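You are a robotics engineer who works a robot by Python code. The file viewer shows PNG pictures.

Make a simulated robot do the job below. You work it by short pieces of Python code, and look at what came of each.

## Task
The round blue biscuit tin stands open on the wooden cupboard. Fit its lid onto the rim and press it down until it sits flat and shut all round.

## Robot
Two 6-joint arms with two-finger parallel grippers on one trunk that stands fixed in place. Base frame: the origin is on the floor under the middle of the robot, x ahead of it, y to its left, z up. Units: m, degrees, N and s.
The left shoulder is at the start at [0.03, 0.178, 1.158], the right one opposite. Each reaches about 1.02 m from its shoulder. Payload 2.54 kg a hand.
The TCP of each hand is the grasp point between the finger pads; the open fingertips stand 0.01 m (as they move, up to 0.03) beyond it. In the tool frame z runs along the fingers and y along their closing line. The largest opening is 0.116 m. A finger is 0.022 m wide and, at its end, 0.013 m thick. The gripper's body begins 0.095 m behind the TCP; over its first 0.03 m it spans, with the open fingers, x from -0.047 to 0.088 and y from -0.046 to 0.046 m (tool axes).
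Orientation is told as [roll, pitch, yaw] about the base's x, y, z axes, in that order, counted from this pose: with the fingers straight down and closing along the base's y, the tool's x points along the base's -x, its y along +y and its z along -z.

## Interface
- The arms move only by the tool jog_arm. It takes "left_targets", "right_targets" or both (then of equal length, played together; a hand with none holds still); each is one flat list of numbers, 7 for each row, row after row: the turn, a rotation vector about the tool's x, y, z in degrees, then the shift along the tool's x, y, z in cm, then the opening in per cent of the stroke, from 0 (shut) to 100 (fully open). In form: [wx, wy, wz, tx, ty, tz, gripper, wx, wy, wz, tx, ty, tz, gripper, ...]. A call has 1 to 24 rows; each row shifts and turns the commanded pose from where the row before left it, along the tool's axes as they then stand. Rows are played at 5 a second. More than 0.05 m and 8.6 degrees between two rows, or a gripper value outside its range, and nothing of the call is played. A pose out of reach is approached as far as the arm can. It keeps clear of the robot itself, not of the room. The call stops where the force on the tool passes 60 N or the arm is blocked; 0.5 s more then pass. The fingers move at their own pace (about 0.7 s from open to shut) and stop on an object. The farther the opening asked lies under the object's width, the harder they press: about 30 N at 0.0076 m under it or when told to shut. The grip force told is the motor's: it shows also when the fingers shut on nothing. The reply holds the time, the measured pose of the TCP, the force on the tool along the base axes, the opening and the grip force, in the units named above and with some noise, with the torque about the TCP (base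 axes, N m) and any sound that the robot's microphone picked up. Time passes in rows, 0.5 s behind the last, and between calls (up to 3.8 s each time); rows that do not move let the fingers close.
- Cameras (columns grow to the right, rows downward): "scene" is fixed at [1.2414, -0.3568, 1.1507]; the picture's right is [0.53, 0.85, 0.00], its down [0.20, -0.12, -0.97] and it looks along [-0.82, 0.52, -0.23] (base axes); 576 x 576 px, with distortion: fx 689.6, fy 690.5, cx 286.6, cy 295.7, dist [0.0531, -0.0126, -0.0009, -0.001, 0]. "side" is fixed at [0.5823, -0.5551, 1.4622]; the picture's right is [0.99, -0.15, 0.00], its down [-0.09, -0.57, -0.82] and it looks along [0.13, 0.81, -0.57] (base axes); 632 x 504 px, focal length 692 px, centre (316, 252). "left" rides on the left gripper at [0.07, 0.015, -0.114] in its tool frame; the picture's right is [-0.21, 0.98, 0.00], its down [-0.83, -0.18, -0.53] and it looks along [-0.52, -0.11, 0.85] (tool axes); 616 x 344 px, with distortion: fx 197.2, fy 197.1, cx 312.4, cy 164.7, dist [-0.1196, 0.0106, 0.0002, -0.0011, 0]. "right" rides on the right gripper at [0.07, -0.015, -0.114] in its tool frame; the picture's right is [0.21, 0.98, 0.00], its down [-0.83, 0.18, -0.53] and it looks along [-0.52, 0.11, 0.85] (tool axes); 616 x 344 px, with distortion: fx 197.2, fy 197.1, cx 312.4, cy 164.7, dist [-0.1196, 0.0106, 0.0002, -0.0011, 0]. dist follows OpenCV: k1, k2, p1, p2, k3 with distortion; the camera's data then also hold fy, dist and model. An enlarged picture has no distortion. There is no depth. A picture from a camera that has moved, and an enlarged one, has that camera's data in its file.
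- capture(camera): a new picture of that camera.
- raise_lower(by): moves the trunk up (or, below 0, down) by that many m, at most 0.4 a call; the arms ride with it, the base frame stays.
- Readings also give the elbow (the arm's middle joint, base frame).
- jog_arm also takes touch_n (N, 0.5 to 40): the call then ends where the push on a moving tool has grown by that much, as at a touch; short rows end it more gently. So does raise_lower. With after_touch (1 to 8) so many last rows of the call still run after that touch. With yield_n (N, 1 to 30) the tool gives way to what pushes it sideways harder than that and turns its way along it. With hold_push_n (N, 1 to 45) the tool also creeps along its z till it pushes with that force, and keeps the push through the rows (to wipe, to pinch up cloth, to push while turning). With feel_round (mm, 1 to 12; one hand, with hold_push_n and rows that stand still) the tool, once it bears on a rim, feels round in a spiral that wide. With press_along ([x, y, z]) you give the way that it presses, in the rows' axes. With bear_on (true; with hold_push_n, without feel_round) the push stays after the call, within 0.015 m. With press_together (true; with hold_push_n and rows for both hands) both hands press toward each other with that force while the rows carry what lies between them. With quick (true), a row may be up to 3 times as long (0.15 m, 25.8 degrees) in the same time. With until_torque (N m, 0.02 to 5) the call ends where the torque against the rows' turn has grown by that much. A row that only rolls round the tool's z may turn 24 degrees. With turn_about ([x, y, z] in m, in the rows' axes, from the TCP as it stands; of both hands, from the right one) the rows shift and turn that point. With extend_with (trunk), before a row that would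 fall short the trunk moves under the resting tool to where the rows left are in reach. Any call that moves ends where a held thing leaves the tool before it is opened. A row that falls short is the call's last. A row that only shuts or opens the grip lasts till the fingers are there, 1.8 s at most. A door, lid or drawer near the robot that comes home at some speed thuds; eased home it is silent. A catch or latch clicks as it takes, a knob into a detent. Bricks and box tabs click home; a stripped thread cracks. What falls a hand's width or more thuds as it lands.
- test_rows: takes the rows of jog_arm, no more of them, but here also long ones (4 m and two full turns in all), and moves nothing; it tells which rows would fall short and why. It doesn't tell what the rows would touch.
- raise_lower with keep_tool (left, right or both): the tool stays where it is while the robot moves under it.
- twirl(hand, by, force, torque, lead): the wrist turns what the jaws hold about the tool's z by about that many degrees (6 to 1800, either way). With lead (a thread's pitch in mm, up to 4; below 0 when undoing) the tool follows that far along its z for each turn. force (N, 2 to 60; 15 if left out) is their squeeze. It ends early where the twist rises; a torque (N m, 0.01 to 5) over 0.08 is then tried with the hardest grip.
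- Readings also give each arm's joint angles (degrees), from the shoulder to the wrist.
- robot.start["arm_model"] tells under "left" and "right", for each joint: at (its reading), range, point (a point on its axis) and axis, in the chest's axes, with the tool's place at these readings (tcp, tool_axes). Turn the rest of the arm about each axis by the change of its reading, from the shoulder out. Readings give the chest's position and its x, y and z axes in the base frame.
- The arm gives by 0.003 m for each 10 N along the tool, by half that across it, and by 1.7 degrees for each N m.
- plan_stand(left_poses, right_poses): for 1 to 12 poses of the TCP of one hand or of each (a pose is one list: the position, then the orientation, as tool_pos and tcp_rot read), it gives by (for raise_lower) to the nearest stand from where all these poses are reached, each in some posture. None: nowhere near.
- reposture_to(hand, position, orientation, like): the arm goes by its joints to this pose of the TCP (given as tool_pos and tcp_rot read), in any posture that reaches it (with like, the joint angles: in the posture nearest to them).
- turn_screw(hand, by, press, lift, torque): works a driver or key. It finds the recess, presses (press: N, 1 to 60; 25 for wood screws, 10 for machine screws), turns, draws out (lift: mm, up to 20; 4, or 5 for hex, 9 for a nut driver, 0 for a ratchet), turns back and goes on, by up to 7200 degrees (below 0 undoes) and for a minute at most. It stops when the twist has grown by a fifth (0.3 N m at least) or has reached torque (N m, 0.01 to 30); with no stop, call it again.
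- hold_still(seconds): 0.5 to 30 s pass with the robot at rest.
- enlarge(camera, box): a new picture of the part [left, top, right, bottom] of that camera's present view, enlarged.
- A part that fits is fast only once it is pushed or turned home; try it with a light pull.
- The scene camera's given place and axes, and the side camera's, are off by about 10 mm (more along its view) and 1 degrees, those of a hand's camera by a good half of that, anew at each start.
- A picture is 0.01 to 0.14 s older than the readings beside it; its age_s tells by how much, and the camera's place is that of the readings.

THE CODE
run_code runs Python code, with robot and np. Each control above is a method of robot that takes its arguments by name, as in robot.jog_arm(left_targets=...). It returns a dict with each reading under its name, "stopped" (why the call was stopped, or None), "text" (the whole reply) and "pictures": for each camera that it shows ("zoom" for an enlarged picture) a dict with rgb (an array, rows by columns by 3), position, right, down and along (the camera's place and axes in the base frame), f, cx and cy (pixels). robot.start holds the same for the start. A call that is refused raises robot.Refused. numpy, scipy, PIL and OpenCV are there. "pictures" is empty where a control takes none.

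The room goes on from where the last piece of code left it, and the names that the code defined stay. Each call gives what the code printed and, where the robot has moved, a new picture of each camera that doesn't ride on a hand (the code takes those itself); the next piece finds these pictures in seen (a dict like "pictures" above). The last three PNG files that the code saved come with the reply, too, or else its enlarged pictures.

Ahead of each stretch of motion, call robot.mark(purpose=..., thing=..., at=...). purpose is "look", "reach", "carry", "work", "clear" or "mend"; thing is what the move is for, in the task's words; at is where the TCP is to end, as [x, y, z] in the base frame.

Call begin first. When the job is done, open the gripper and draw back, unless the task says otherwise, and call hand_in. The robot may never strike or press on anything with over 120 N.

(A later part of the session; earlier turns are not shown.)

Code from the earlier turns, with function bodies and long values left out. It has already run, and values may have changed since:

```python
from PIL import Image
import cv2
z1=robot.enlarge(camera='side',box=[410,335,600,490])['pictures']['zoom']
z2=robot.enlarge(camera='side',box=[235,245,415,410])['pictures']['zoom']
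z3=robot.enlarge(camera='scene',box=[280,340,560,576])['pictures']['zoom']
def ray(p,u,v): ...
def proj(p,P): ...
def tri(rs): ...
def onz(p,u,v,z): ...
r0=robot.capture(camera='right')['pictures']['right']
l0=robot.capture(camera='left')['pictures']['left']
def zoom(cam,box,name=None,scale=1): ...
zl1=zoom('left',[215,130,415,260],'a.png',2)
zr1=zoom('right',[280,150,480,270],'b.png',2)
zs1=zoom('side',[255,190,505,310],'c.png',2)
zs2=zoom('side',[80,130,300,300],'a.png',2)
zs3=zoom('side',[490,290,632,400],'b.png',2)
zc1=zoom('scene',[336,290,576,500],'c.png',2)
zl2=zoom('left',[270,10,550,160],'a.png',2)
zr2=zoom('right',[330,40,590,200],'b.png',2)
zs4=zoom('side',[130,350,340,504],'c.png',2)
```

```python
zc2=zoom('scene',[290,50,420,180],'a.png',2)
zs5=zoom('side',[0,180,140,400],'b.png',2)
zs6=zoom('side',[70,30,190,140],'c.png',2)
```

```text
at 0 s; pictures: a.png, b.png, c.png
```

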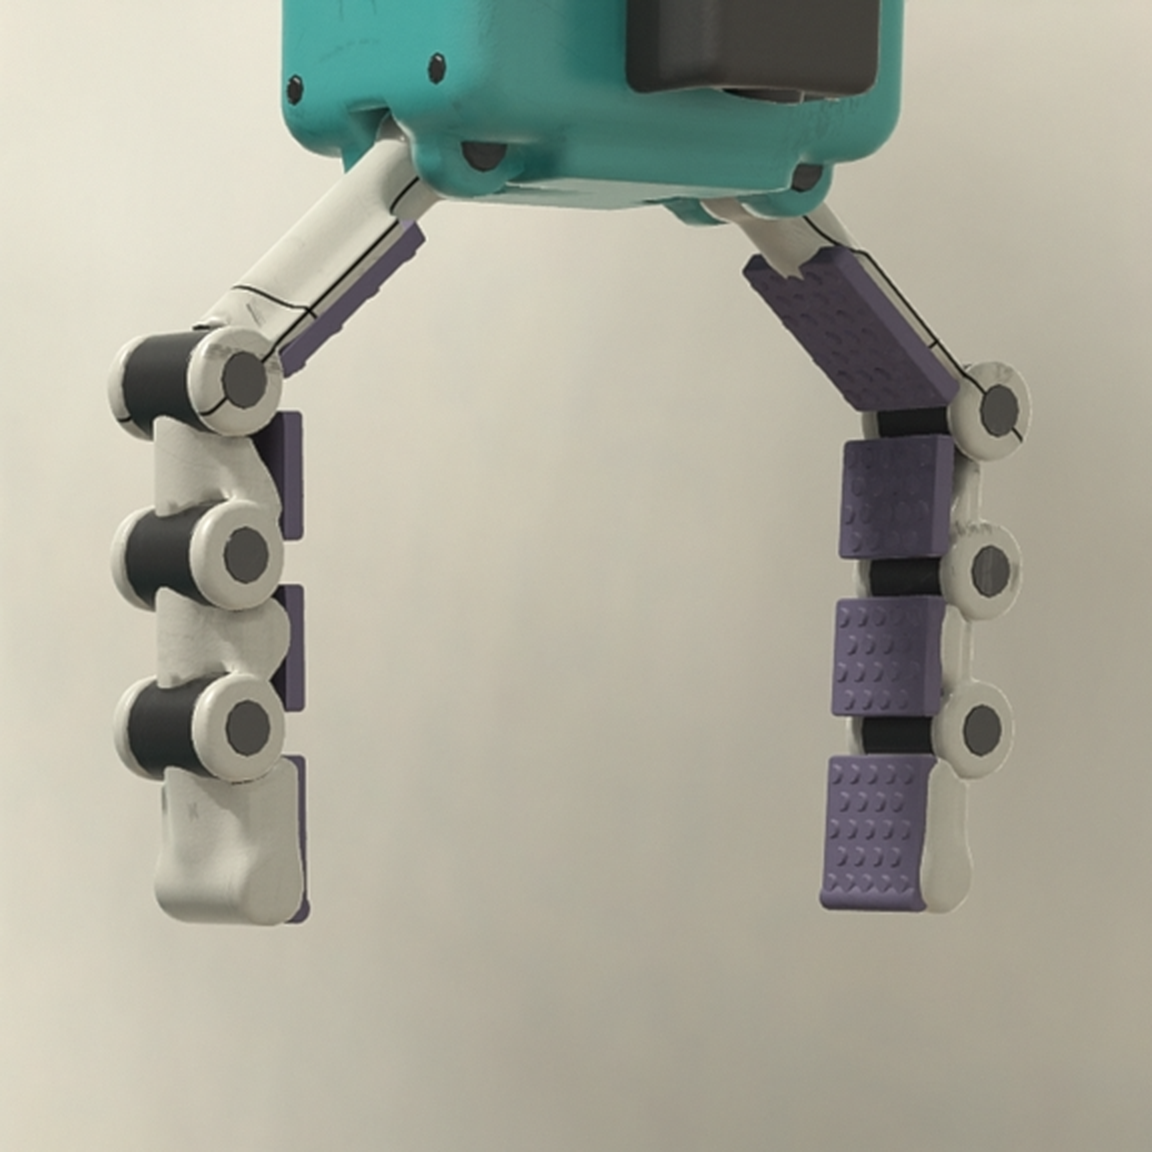

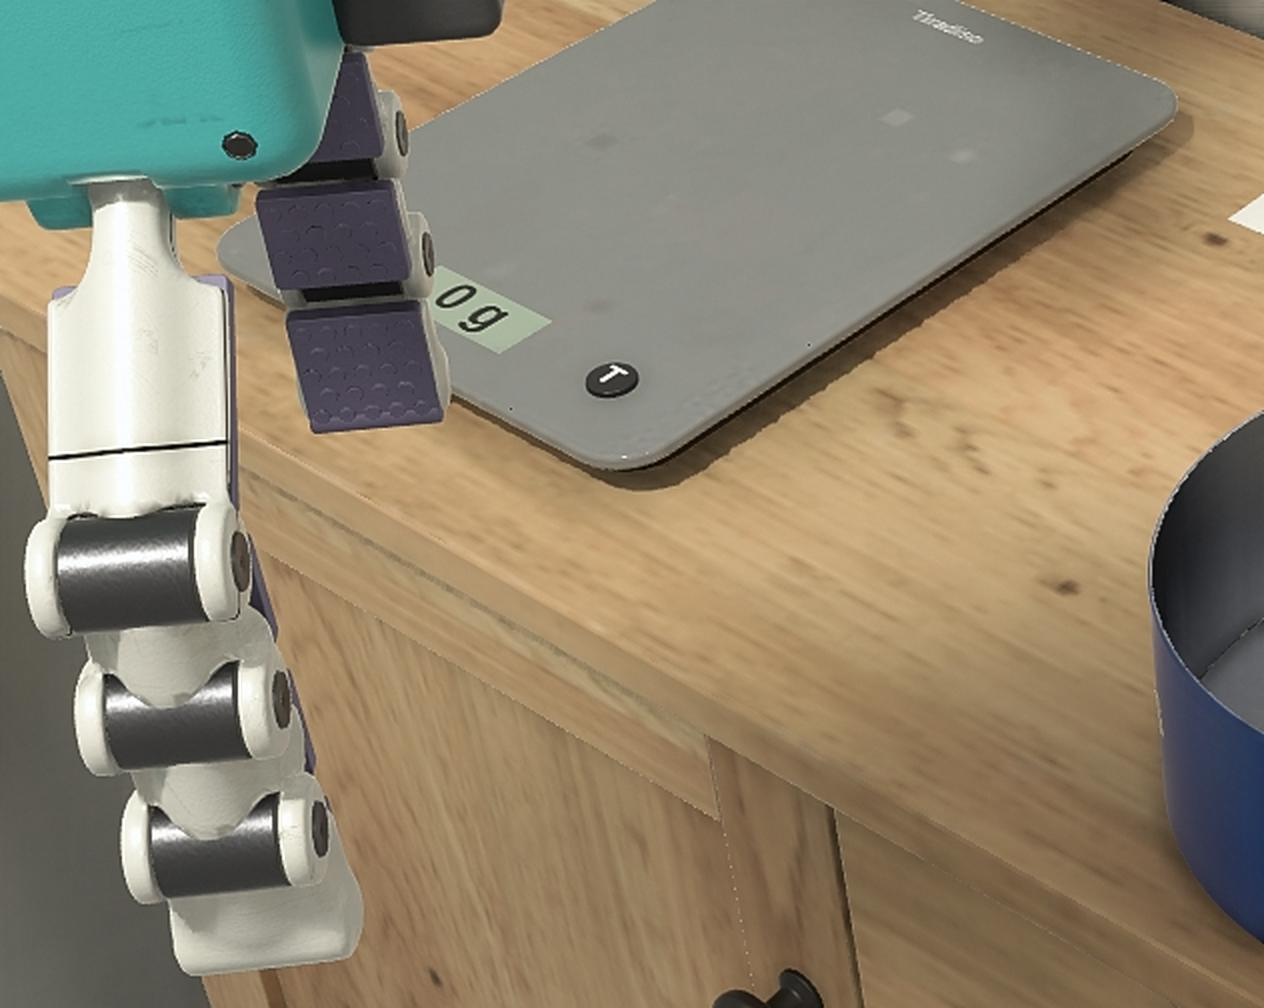

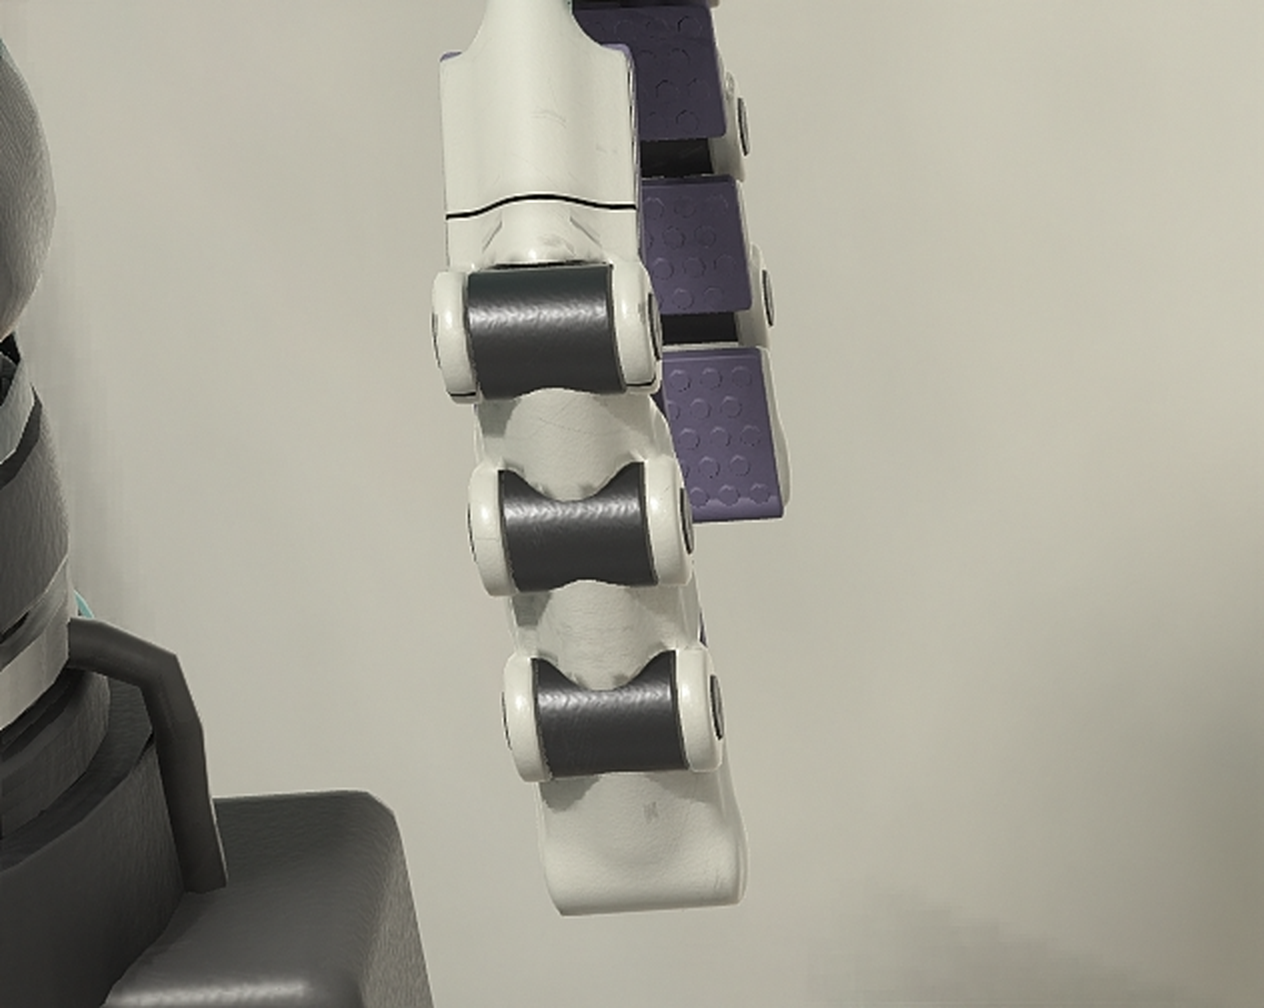

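```python
from scipy.optimize import least_squares
from scipy.spatial.transform import Rotation as Rot
R0=np.diag([-1.,1,-1])
def Rtool(rpy): return Rot.from_euler('xyz',rpy,degrees=True).as_matrix()@R0
def tag(p,c): p['cam']=c; return p
for p in (z1,z2,zs1,zs2,zs3,zs4,zs5,zs6): tag(p,'side')
for p in (z3,zc1,zc2): tag(p,'scene')
for p in (zl1,zl2,l0): tag(p,'left')
for p in (zr1,zr2,r0): tag(p,'right')
CAMS=['scene','side','left','right']
def corr(p,C):
    c=C[p['cam']]
    A=np.stack([p['right'],p['down'],p['along']],1)
    U,_,Vt=np.linalg.svd(A);A=U@Vt
    A2=A@Rot.from_rotvec(c[3:]).as_matrix()
    q=dict(p);q['position']=p['position']+A@c[:3];q['right'],q['down'],q['along']=A2.T
    return q
def h(u,v): return ((u+.5)/2-.5,(v+.5)/2-.5)
obs={
'knob':[(z1,(319,189)),(z3,(293,527)),(zl1,h(338,533)),(zr1,h(271,396)),(zs3,h(141,931))],
'T':[(zs2,h(308,775)),(zc1,h(197,338)),(zl2,h(284,321)),(zr2,h(598,409))],
'd1':[(zs2,h(166,745)),(zc1,h(172,305)),(zl2,h(319,228)),(zr2,h(661,365))],
'd2':[(zs2,h(232,706)),(zc1,h(245,308)),(zl2,h(352,256)),(zr2,h(662,390))],
'd3':[(zc1,h(253,261)),(zl2,h(432,135)),(zr2,h(753,351))],
'sp1':[(zs2,h(665,450)),(zc1,h(764,340)),(zl2,h(544,436)),(zr2,h(654,544))],
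't_back':[(zs2,h(455,98)),(zc1,h(1126,228)),(zl2,h(1111,161)),(zr2,h(957,524))],
't_front':[(zc1,h(80,178)),(zr2,h(1130,43))],
't_knot':[(zs2,h(1065,602)),(zc1,h(917,554)),(zr1,h(1080,194)),(zs1,h(49,414))],
't_knot2':[(zs5,h(1066,587)),(zl2,h(159,575)),(zr1,h(860,41))],
't_41a':[(zs1,h(66,391)),(zc1,h(964,551)),(zr1,h(1093,207))],
't_41b':[(zs1,h(199,297)),(zr1,h(1105,281))],
't_42a':[(zs3,h(301,411)),(zl1,h(568,547)),(zr1,h(408,460))],
't_42b':[(zs3,h(477,163)),(zl1,h(656,584)),(zr1,h(449,510))],
't_42c':[(zs3,h(1253,467)),(zl1,h(565,670)),(zr1,h(309,559))],
't_42d':[(zs3,h(1107,747)),(zl1,h(479,638)),(zr1,h(263,513))],
'k1':[(zs4,h(205,417)),(zr2,h(310,348))],
'k2':[(zs4,h(1012,925)),(zr2,h(89,468)),(zl1,h(294,56))],
'stamp':[(zs1,h(1113,503)),(zl1,h(759,568)),(zr1,h(614,529))],
}
S=robot.start
pL=np.array(S['left_tool_pos']);RL=Rtool(S['left_tcp_rot']);pR=np.array(S['right_tool_pos']);RR=Rtool(S['right_tcp_rot'])
# (pos,R,sx(tool),sy,pic,uv)
fobs=[(pL,RL,1,1,zc2,h(822,908)),(pL,RL,-1,1,zc2,h(922,911)),(pL,RL,-1,-1,zc2,h(305,921)),(pL,RL,-1,1,zs6,h(783,517)),
(pR,RR,1,1,zs5,h(312,433)),(pR,RR,-1,1,zs5,h(443,421)),
(pL,RL,1,-1,zl1,h(192,148)),(pL,RL,-1,-1,zl1,h(252,266)),(pR,RR,1,1,zr1,h(573,47)),(pR,RR,-1,1,zr1,h(519,155)),(pL,RL,1,1,zl2,h(414,584)),(pL,RL,-1,1,zl1,h(1040,123))]
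names=list(obs)
X0=np.array([tri([ray(p,*uv) for p,uv in obs[n]])[0] for n in names])
def unpack(x):
    C={c:x[6*i:6*i+6] for i,c in enumerate(CAMS)}
    return C,x[24:28],x[28:].reshape(-1,3)
def res(x):
    C,e,X=unpack(x);r=[]
    for c in CAMS:
        k=1 if c in('scene','side') else .55
        r+=list(C[c][:3]/(np.array([.006,.006,.012])*k))+list(C[c][3:]/(np.radians(.7)*k))
    for n,P in zip(names,X):
        for p,uv in obs[n]:
            s=max(0.7,p['f']*0.0005)*(2 if n in('k1','k2','stamp','t_front','t_back') else 1)
            r+=list((proj(corr(p,C),P)[0]-uv)/s)
        if n.startswith('t_'): r.append((P[2]-e[0])/.0005)
    for pos,R,sx,sy,p,uv in fobs:
        P=pos+R@np.array([sx*e[1],sy*e[2],e[3]])
        d=np.linalg.norm(P-p['position'])
        r+=list((proj(corr(p,C),P)[0]-uv)/(p['f']*0.0008/d))
    r+=[(e[1]-.011)/.0005,(e[2]-.058)/.001,(e[3]-.01)/.003]
    return np.array(r)
x0=np.r_[np.zeros(24),.8,.011,.058,.01,X0.ravel()]
sol=least_squares(res,x0,loss='soft_l1',x_scale=0.01)
C,e,X=unpack(sol.x)
np.set_printoptions(precision=4,suppress=True,linewidth=150)
for c in CAMS: print(c,C[c][:3]*1000,np.degrees(C[c][3:]))
print(e)
cov=np.linalg.inv(sol.jac.T@sol.jac);sd=np.sqrt(np.diag(cov))
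for n,P,s in zip(names,X,sd[28:].reshape(-1,3)): print(n,P,s)
print(np.round(sol.fun,1))
```

```text
scene [1.6355 3.3346 6.4548] [0.5046 0.963  0.2871]
side [  5.3638   0.5627 -10.5574] [-0.4344 -0.1108  0.1571]
left [-1.8308  0.0982  2.6569] [-0.1496  0.2182 -0.2249]
right [ 3.2031  1.3263 -4.4667] [-0.6927  0.3945 -0.4903]
[0.7979 0.011  0.0592 0.0102]
knob [ 0.9062 -0.0133  0.8304] [0.0022 0.0018 0.0027]
T [0.4351 0.3454 0.825 ] [0.0011 0.0012 0.0027]
d1 [0.3951 0.3684 0.8228] [0.0012 0.0013 0.0027]
d2 [0.4116 0.3864 0.8225] [0.0012 0.0014 0.0027]
d3 [0.3693 0.4279 0.823 ] [0.0014 0.0015 0.0028]
sp1 [0.5337 0.5058 0.8222] [0.0012 0.0016 0.0029]
t_back [0.4574 0.8116 0.7979] [0.0018 0.0034 0.003 ]
t_front [0.1616 0.5149 0.7979] [0.0025 0.0027 0.0029]
t_knot [0.6499 0.438  0.7979] [0.0013 0.0016 0.0029]
t_knot2 [0.5824 0.2414 0.7979] [0.0011 0.0012 0.0029]
t_41a [0.6562 0.4515 0.798 ] [0.0013 0.0017 0.0029]
t_41b [0.7099 0.5051 0.798 ] [0.0015 0.0021 0.0029]
t_42a [0.9899 0.118  0.7979] [0.0025 0.0018 0.0029]
t_42b [1.0432 0.1713 0.798 ] [0.0027 0.002  0.0029]
t_42c [1.1335 0.0817 0.7979] [0.0033 0.0022 0.0029]
t_42d [1.0798 0.0278 0.7979] [0.003  0.002  0.0029]
k1 [0.4637 0.1965 0.6544] [0.0018 0.0064 0.0079]
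k2 [0.6478 0.0109 0.6588] [0.0017 0.0022 0.0036]
stamp [0.9553 0.2485 0.8588] [0.0025 0.0022 0.0032]
[ 0.3  0.6  0.5  0.7  1.4  0.4  0.9  0.1 -0.9 -0.6 -0.2  0.2 -0.6  0.   0.4 -0.4  0.6 -0.6  1.   0.4 -0.7 -1.8  1.  -1.3 -0.5 -0.  -0.1  0.1  0.5
  1.6  0.4  1.4 -0.   0.6 -0.3  0.3  0.2 -0.2  0.1  0.3 -0.  -0.   0.1  0.8  0.2 -0.4 -0.1 -0.4  0.2  0.7  0.1 -0.4 -0.5  0.3  0.2 -0.5 -0.3  0.9
  0.2  0.1 -0.4  0.2  0.6 -0.3 -0.  -0.1 -0.1  0.2  0.   0.2  0.1 -0.  -0.2 -0.4 -0.3  0.1  0.3  0.1 -0.8  0.4 -0.1 -0.1 -0.1  0.   0.1 -0.  -0.5
  0.2 -0.1 -0.1  0.4 -0.1  1.5 -0.1 -0.1 -0.1  0.3  0.1  0.6  0.3  0.  -0.  -0.  -0.2  0.3 -0.1 -0.5 -1.2  0.2  0.3 -0.   0.1 -0.5  0.1  0.  -0.4
 -0.1 -0.1 -0.4 -0.4 -0.1  0.1  0.1  0.2 -0.2 -0.1  0.   0.2  0.1 -0.2 -0.5 -0.4  0.2  0.1 -0.1 -0.   0.  -0.   0.   0.   0.  -0.  -0.1  0.1  0.1
  0.3 -0.3  0.1 -0.4  0.5  0.3  0.2  0.1 -0.2 -0.2 -0.6 -0.1  0.3  0.4  0.1 -1.  -0.   0.4  0.  -0.3 -0.4  0.5 -0.3  0.3 -0.2 -0.1 -0.6  0.  -0.1
 -0.1 -0.4 -0.4  0.  -0.2  0.   0.1  0.2 -0.1  1.2  0.1]
at 0 s; pictures: none, as the robot has not moved
```

```python
def circ(c,r,n=360,nrm=None):
    t=np.linspace(0,2*np.pi,n,endpoint=False)
    P=np.stack([r*np.cos(t),r*np.sin(t),0*t],1)
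    if nrm is not None: P=Rot.from_rotvec([nrm[0],nrm[1],0]).apply(P)
    return P+np.array(c)
def dcurve(Q,pts):
    pts=np.atleast_2d(pts)
    d=np.linalg.norm(Q[None]-pts[:,None],axis=2);i=d.argmin(1)
    t=Q[(i+1)%len(Q)]-Q[i-1];t/=np.linalg.norm(t,axis=1)[:,None]
    v=pts-Q[i];return t[:,0]*v[:,1]-t[:,1]*v[:,0]
rimobs=[(z2,[(90,185),(542,185),(316,39.5),(316,328),(125,258),(508,258),(150,85),(442,63)]),
(z3,[(47,156),(426,175),(200,96),(270,227),(130,213),(380,210),(350,117)]),
(zl1,[h(256,285),h(668,310),h(440,135),h(490,457),h(300,188),h(650,245)])]
def f(x): return np.concatenate([dcurve(proj(corr(p,C),circ(x[:3],x[3])),np.array(q,float)) for p,q in rimobs])
s=least_squares(f,[.7,.15,.89,.09],x_scale=.01);print(s.x,np.round(s.fun,1));rim=s.x
def overlay(p,curves,name,scale=2):
    im=cv2.resize(p['rgb'],None,fx=scale,fy=scale,interpolation=cv2.INTER_CUBIC)
    cols=[(255,0,0),(0,255,0),(255,255,0),(255,0,255),(0,255,255),(255,128,0)]
    for k,P in enumerate(curves):
        for u,v in proj(corr(p,C),P):
            if abs(u)<5000 and abs(v)<5000: cv2.circle(im,(int(round((u+.5)*scale-.5)),int(round((v+.5)*scale-.5))),1,cols[k%6],-1)
    Image.fromarray(im).save(name)
lidobs=[(z1,[(255,42),(48,205),(584,285),(235,408),(350,436),(450,97),(130,75),(540,177)]),(z3,[(250,426),(19,565),(100,464),(450,474),(540,540)])]
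def f(x): return np.concatenate([dcurve(proj(corr(p,C),circ(x[:3],x[3])),np.array(q,float)) for p,q in lidobs])
s=least_squares(f,[.9,-.01,.81,.09],x_scale=.01);print(s.x,np.round(s.fun,1));lid=s.x
overlay(z2,[circ(rim[:3],rim[3],90),circ([*rim[:2],.798],rim[3],90)],'a.png')
overlay(z1,[circ(lid[:3],lid[3],90),circ([*lid[:2],.798],lid[3],90),circ(X[0],.01,30)],'b.png')
zk=tag(zoom('scene',[382,500,462,576]),'scene')
overlay(zk,[circ(X[0],.01,30),circ([*X[0][:2],lid[2]],.005,30)],'c.png')
for pitch in (0,-15,-20,-25,-30,-35,-40,-45):
    for hand,yaw in(('right',10.6),('left',-12)):
        r=robot.plan_stand(**{hand+'_poses':[[.906,-.013,.83,0,pitch,yaw]]})
        print(pitch,hand,r['text'][:200])
```

```text
[0.7049 0.1354 0.8822 0.0976] [ 0.5  0.1 -0.5 -0.  -1.1 -1.7  0.   1.   1.4  1.2  0.2 -0.5  2.9 -1.3 -1.3 -0.5  0.   0.2  0.7 -0.4 -0.9]
[ 0.9062 -0.0128  0.8118  0.0992] [ 0.8  2.1  2.5 -3.2 -1.2 -1.7 -1.9 -2.9  1.1  3.6 -3.7  0.6  1.6]
0 right by: None
0 left by: None
-15 right by: None
-15 left by: None
-20 right by: None
-20 left by: None
-25 right by: None
-25 left by: None
-30 right by: None
-30 left by: None
-35 right by: None
-35 left by: None
-40 right by: -0.1
-40 left by: None
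-45 right by: -0.1
-45 left by: -0.1
at 0 s; pictures: scene, side, a.png, b.png, c.png
```

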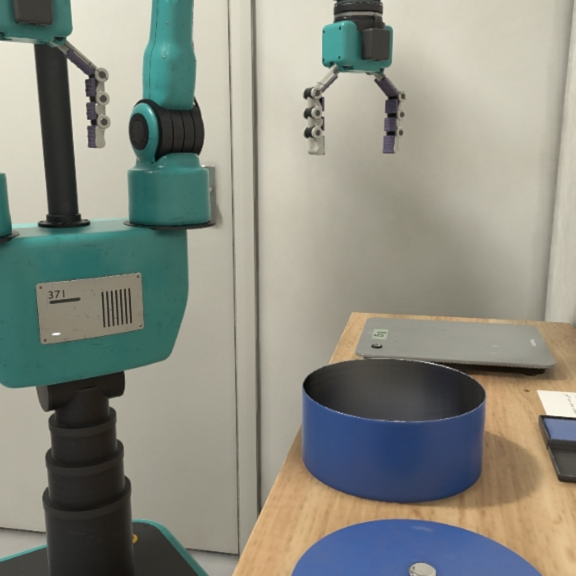

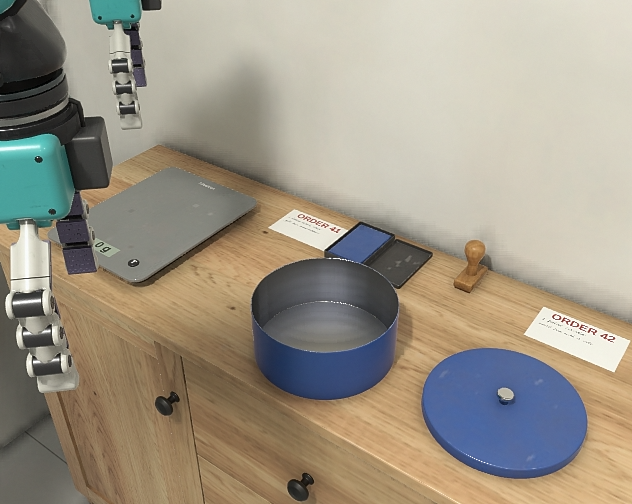

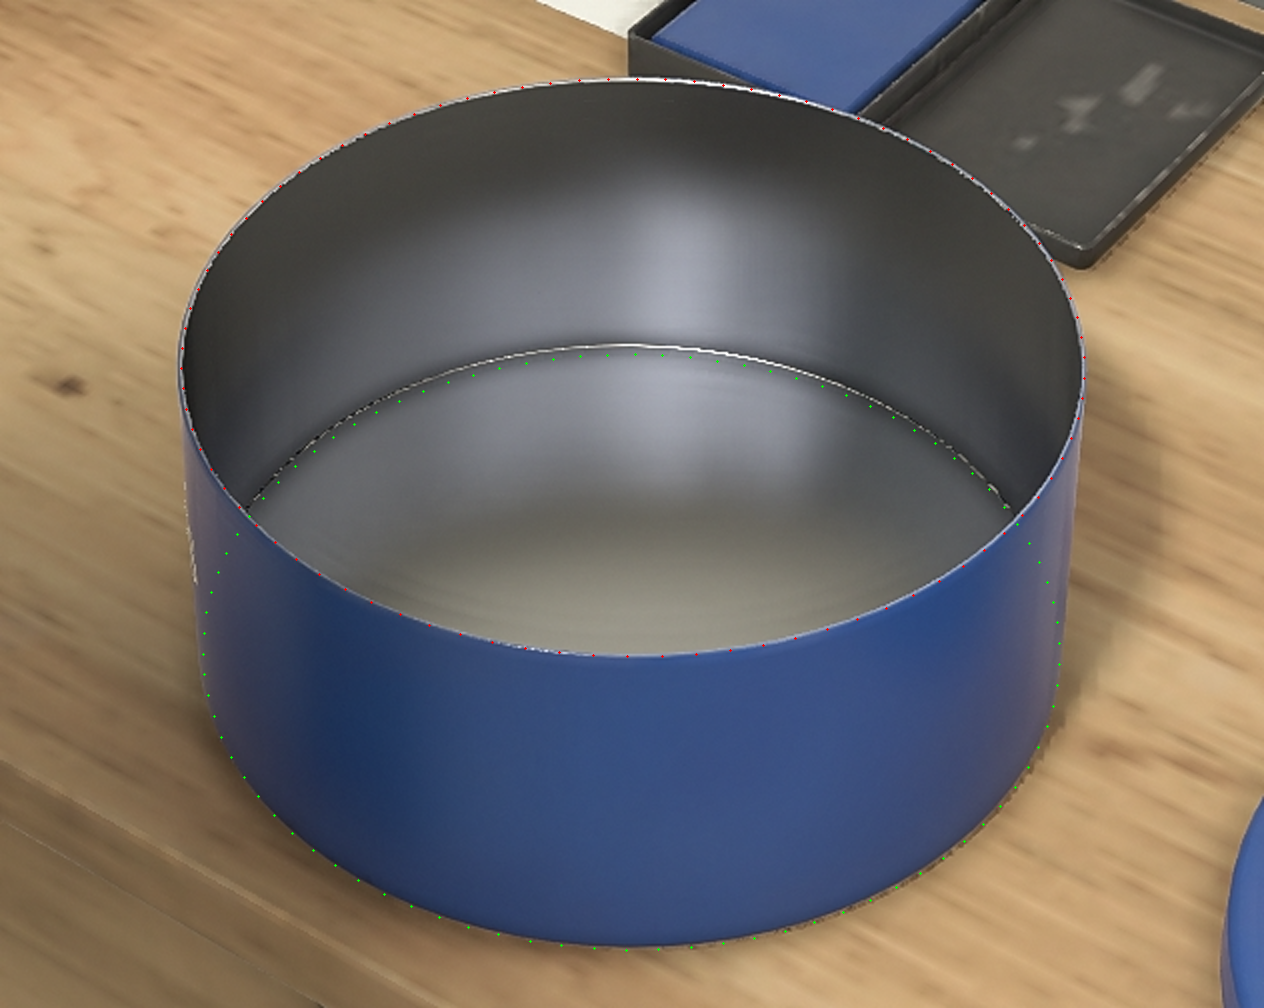

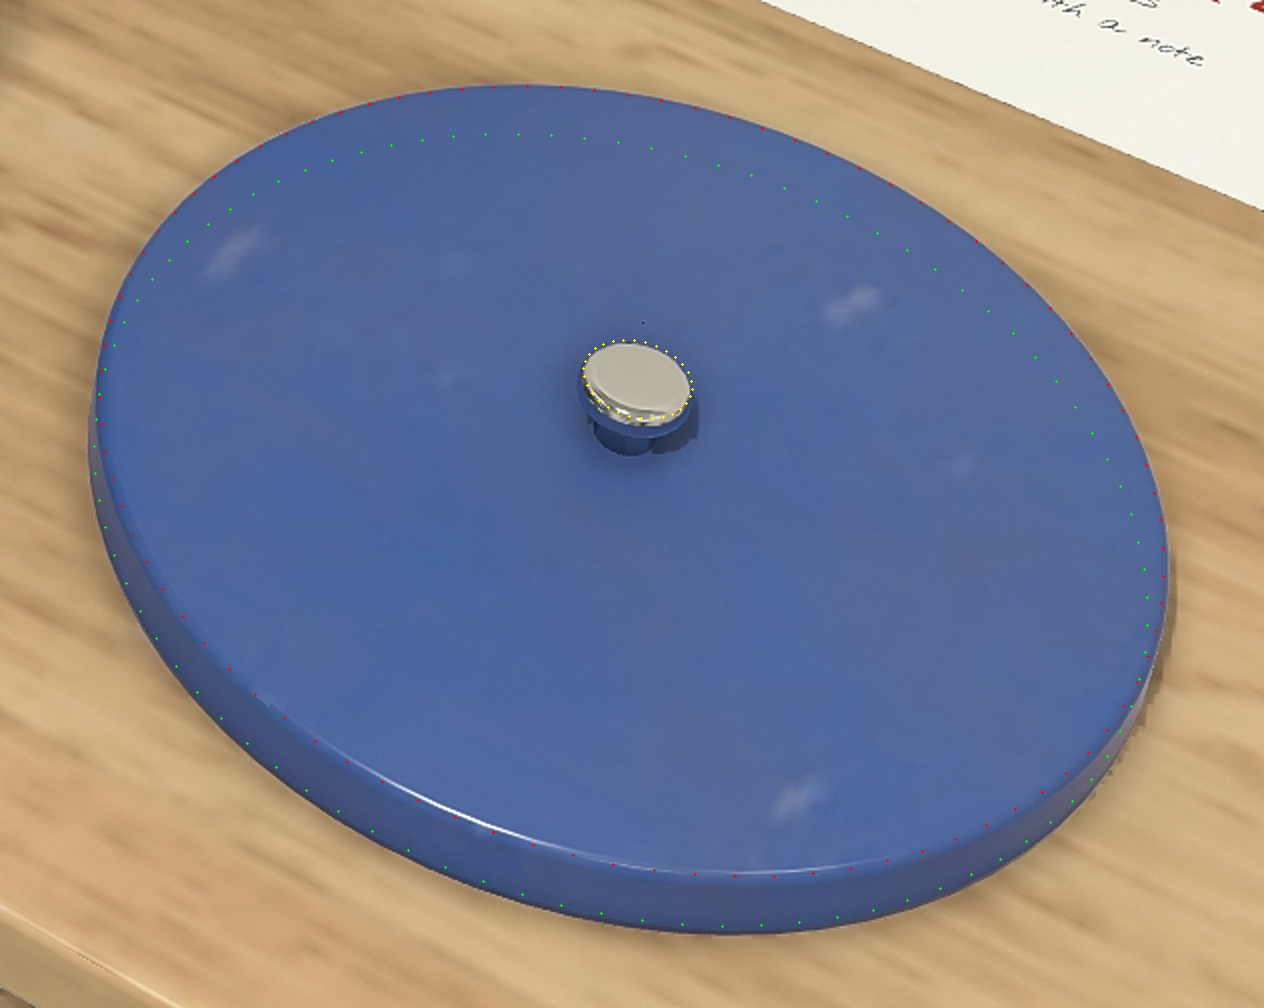

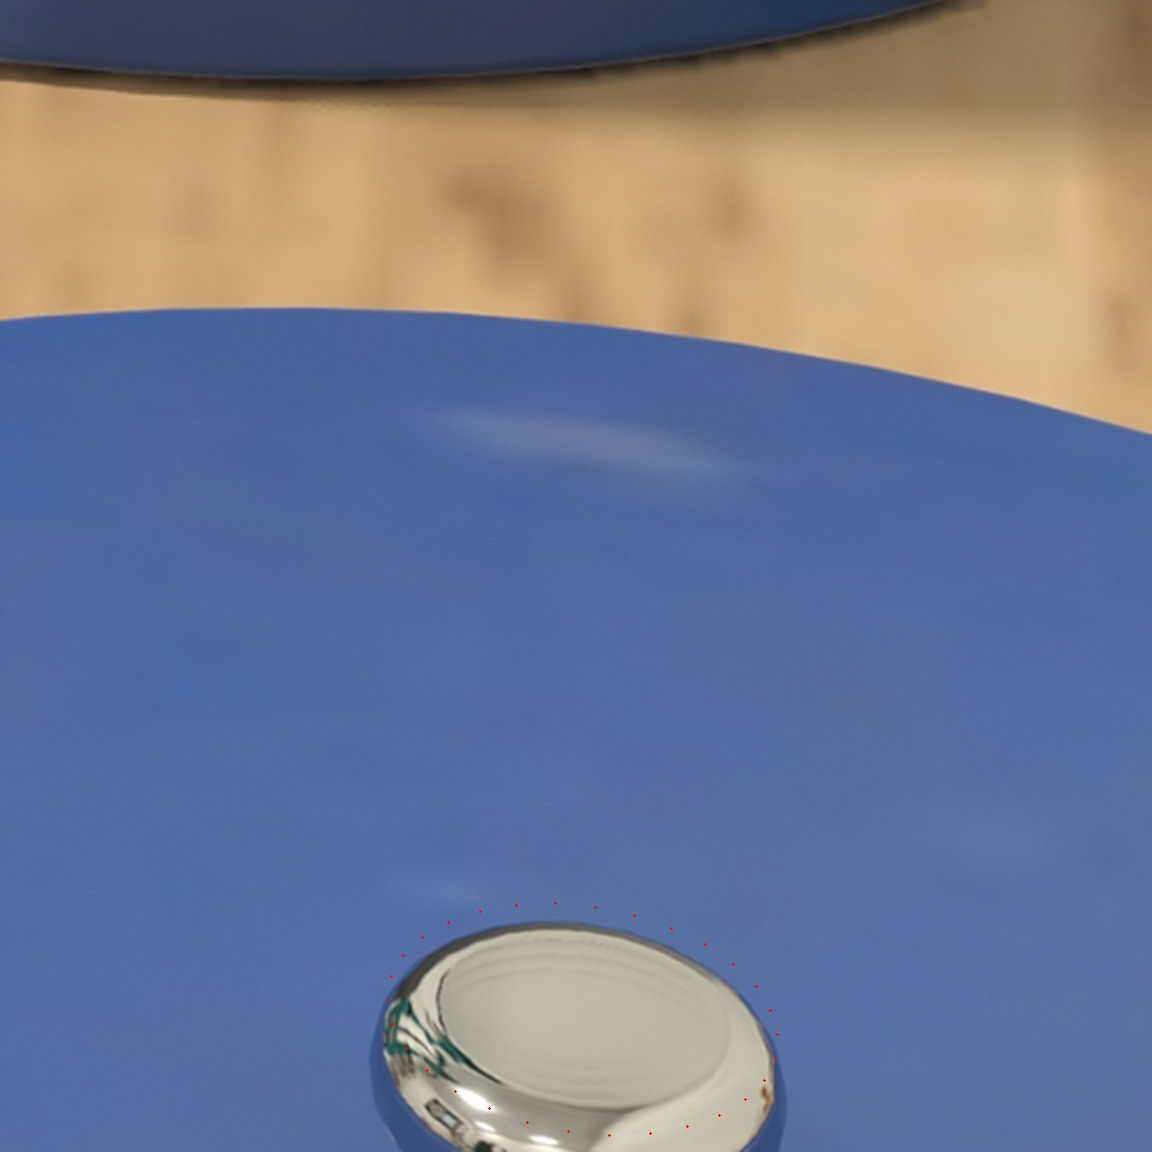

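```python
knob=np.array([.9062,-.0131,.8265])
kt=np.array([.002,0,.0195])
for pitch in (-33,-34,-35,-36,-37,-38,-40):
    R=Rtool([0,pitch,10.6]);p=knob-R@kt
    R2=Rtool([0,pitch,24.9]);p2=np.array([.705,.135,.90])-R2@kt
    out=[]
    for poses in ([[*p,0,pitch,10.6]],[[*p,0,pitch,10.6],[*(p+[0,0,.05]),0,pitch,10.6],[*(p+[-.015,.01,.1]),0,pitch,10.6],[*p2,0,pitch,24.9]]):
        out.append(robot.plan_stand(right_poses=[[float(a) for a in q] for q in poses])['text'])
    print(pitch,p,out)
```

```text
-33 [ 0.8974 -0.0147  0.8439] ['by: None', 'by: None']
-34 [ 0.8971 -0.0148  0.8438] ['by: None', 'by: None']
-35 [ 0.8968 -0.0149  0.8436] ['by: None', 'by: None']
-36 [ 0.8965 -0.0149  0.8435] ['by: -0.1', 'by: -0.1']
-37 [ 0.8962 -0.015   0.8433] ['by: -0.1', 'by: -0.1']
-38 [ 0.8959 -0.015   0.8431] ['by: -0.1', 'by: -0.1']
-40 [ 0.8954 -0.0151  0.8427] ['by: -0.1', 'by: 0.0']
at 0 s; pictures: scene, side
```

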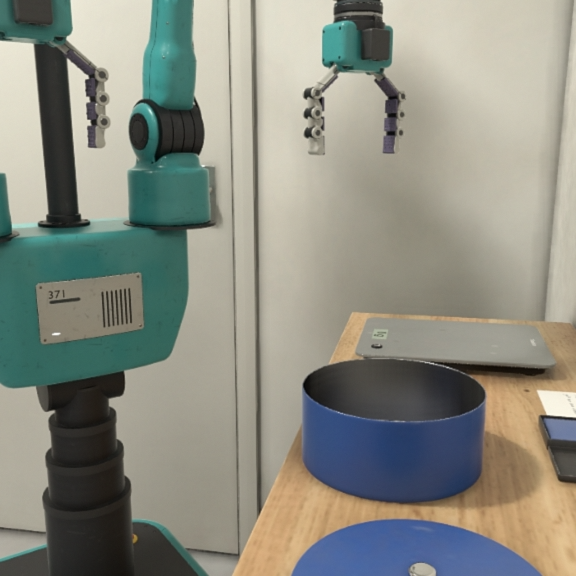

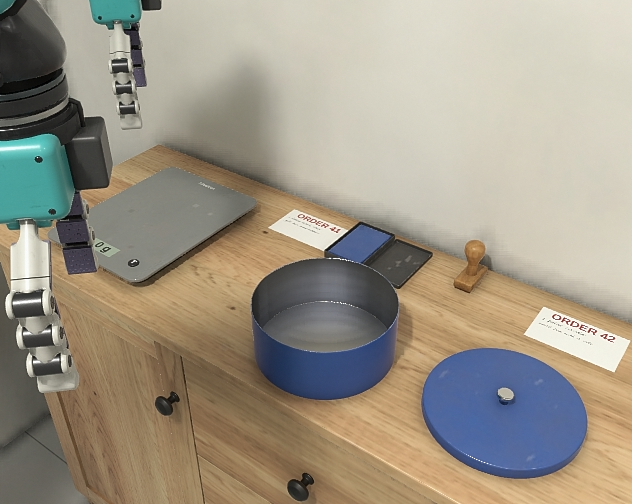

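```python
last=robot.start
def pose(r=None,hand='right'):
    r=r or last
    return np.array(r[hand+'_tool_pos'],float),Rtool(r[hand+'_tcp_rot'])
def rows_from(p0,Ra,seq):
    rows=[]
    for p,R,g in seq:
        w=Rot.from_matrix(Ra.T@R).as_rotvec(degrees=True);t=Ra.T@(p-p0)*100
        rows+=[*w,*t,g];p0,Ra=p,R
    return [float(a) for a in rows]
def bez(P,s):
    P=[np.array(p,float) for p in P]
    while len(P)>1: P=[a*(1-s)+b*s for a,b in zip(P,P[1:])]
    return P[0]
def path(P,Ra,Rb,g0,g1,n,ease=True):
    w=Rot.from_matrix(Ra.T@Rb).as_rotvec();seq=[]
    for i in range(1,n+1):
        s=i/n
        if ease: s=s*s*(3-2*s)
        seq.append((bez(P,s),Ra@Rot.from_rotvec(w*s).as_matrix(),g0+(g1-g0)*s))
    return seq
def show(r):
    print(r['stopped'],{k:r[k] for k in r if k.startswith('right_') or k in('clock','chest position')})
Rg=Rtool([0,-38,10.6]);pg=knob-Rg@kt
pre=pg+np.array([-.015,-.003,.035])
robot.mark(purpose='reach',thing='lid of the biscuit tin',at=[float(a) for a in pre])
last=robot.raise_lower(by=-0.1);show(last)
p0,Ra=pose()
rows=rows_from(p0,Ra,path([p0,pre+[-.09,-.025,.11],pre],Ra,Rg,100,38,17))
t=robot.test_rows(right_targets=rows);print(t['text'])
```

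```text
None {'clock': 1.9, 'right_tool_pos': [0.4674, -0.1612, 1.0455], 'right_tcp_rot': [0.0, 0.1, 0.0], 'right_ft_force': [0.1, -0.1, -1.3], 'right_moment': [-0.04, -0.01, -0.04], 'right_width': 0.1162, 'right_grasp_force': 0.0, 'right_joint angles': [-2.2, 5.0, 0.0, 111.0, 0.0, 90.0, 2.2], 'right_elbow': [0.0591, -0.1759, 1.4123], 'chest position': [0.0015, 0.0002, 1.0564]}
every row is in reach
at 2 s; pictures: scene, side
```

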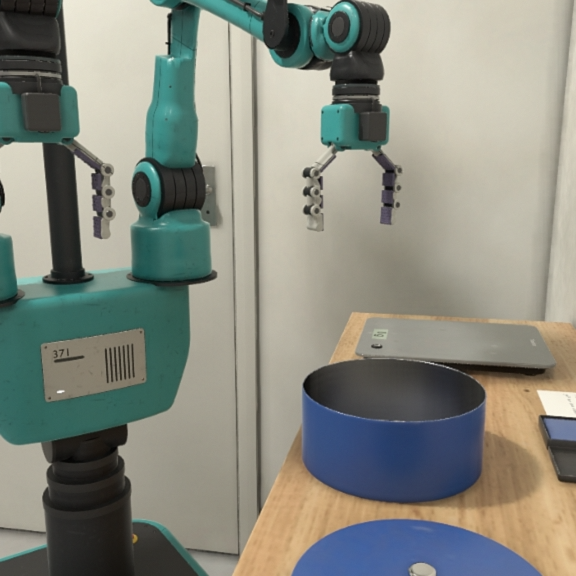

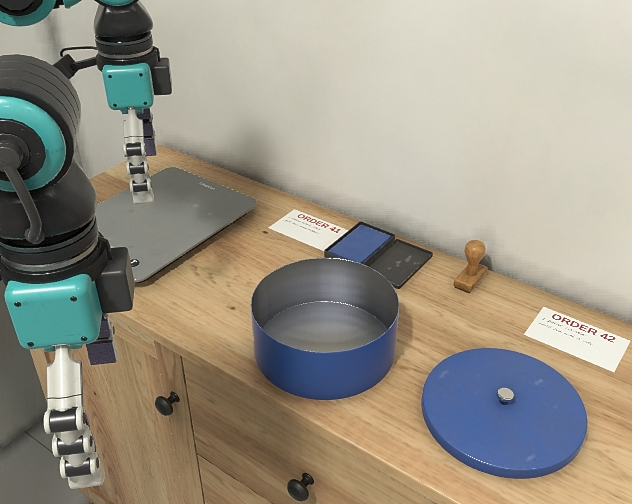

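```python
print(np.linalg.norm(np.array(rows).reshape(-1,7)[:,3:6],axis=1))
if np.linalg.norm(np.array(rows).reshape(-1,7)[:,3:6],axis=1).max()>4.9:
    rows=rows_from(p0,Ra,path([p0,pre+[-.09,-.025,.11],pre],Ra,Rg,100,38,19))
last=robot.jog_arm(right_targets=rows);show(last);print(pre)
rp=last
za=tag(zoom('side',[430,300,570,420],'a.png',2),'side')
zb=tag(zoom('scene',[340,426,490,576],'b.png',2),'scene')
zc=tag(zoom('right',[212,90,412,230],'c.png',2),'right')
```

```text
[0.6942 1.9434 2.9577 3.7183 4.2243 4.4893 4.5386 4.4058 4.1296 3.75   3.3048 2.8256 2.3344 1.8414 1.3451 0.8337 0.2891]
None {'clock': 6.5, 'right_tool_pos': [0.8817, -0.0183, 0.8808], 'right_tcp_rot': [0.1, -38.0, 10.5], 'right_ft_force': [-0.1, -1.5, 0.1], 'right_moment': [-0.01, -0.02, -0.01], 'right_width': 0.0439, 'right_grasp_force': 0.1, 'right_joint angles': [-10.6, 63.6, 0.0, 115.2, 0.1, 51.7, 0.0], 'right_elbow': [0.3405, -0.1182, 1.2168], 'chest position': [0.0022, 0.0013, 1.0577]}
[ 0.8809 -0.018   0.8781]
at 7 s; pictures: scene, side, a.png, b.png, c.png
```

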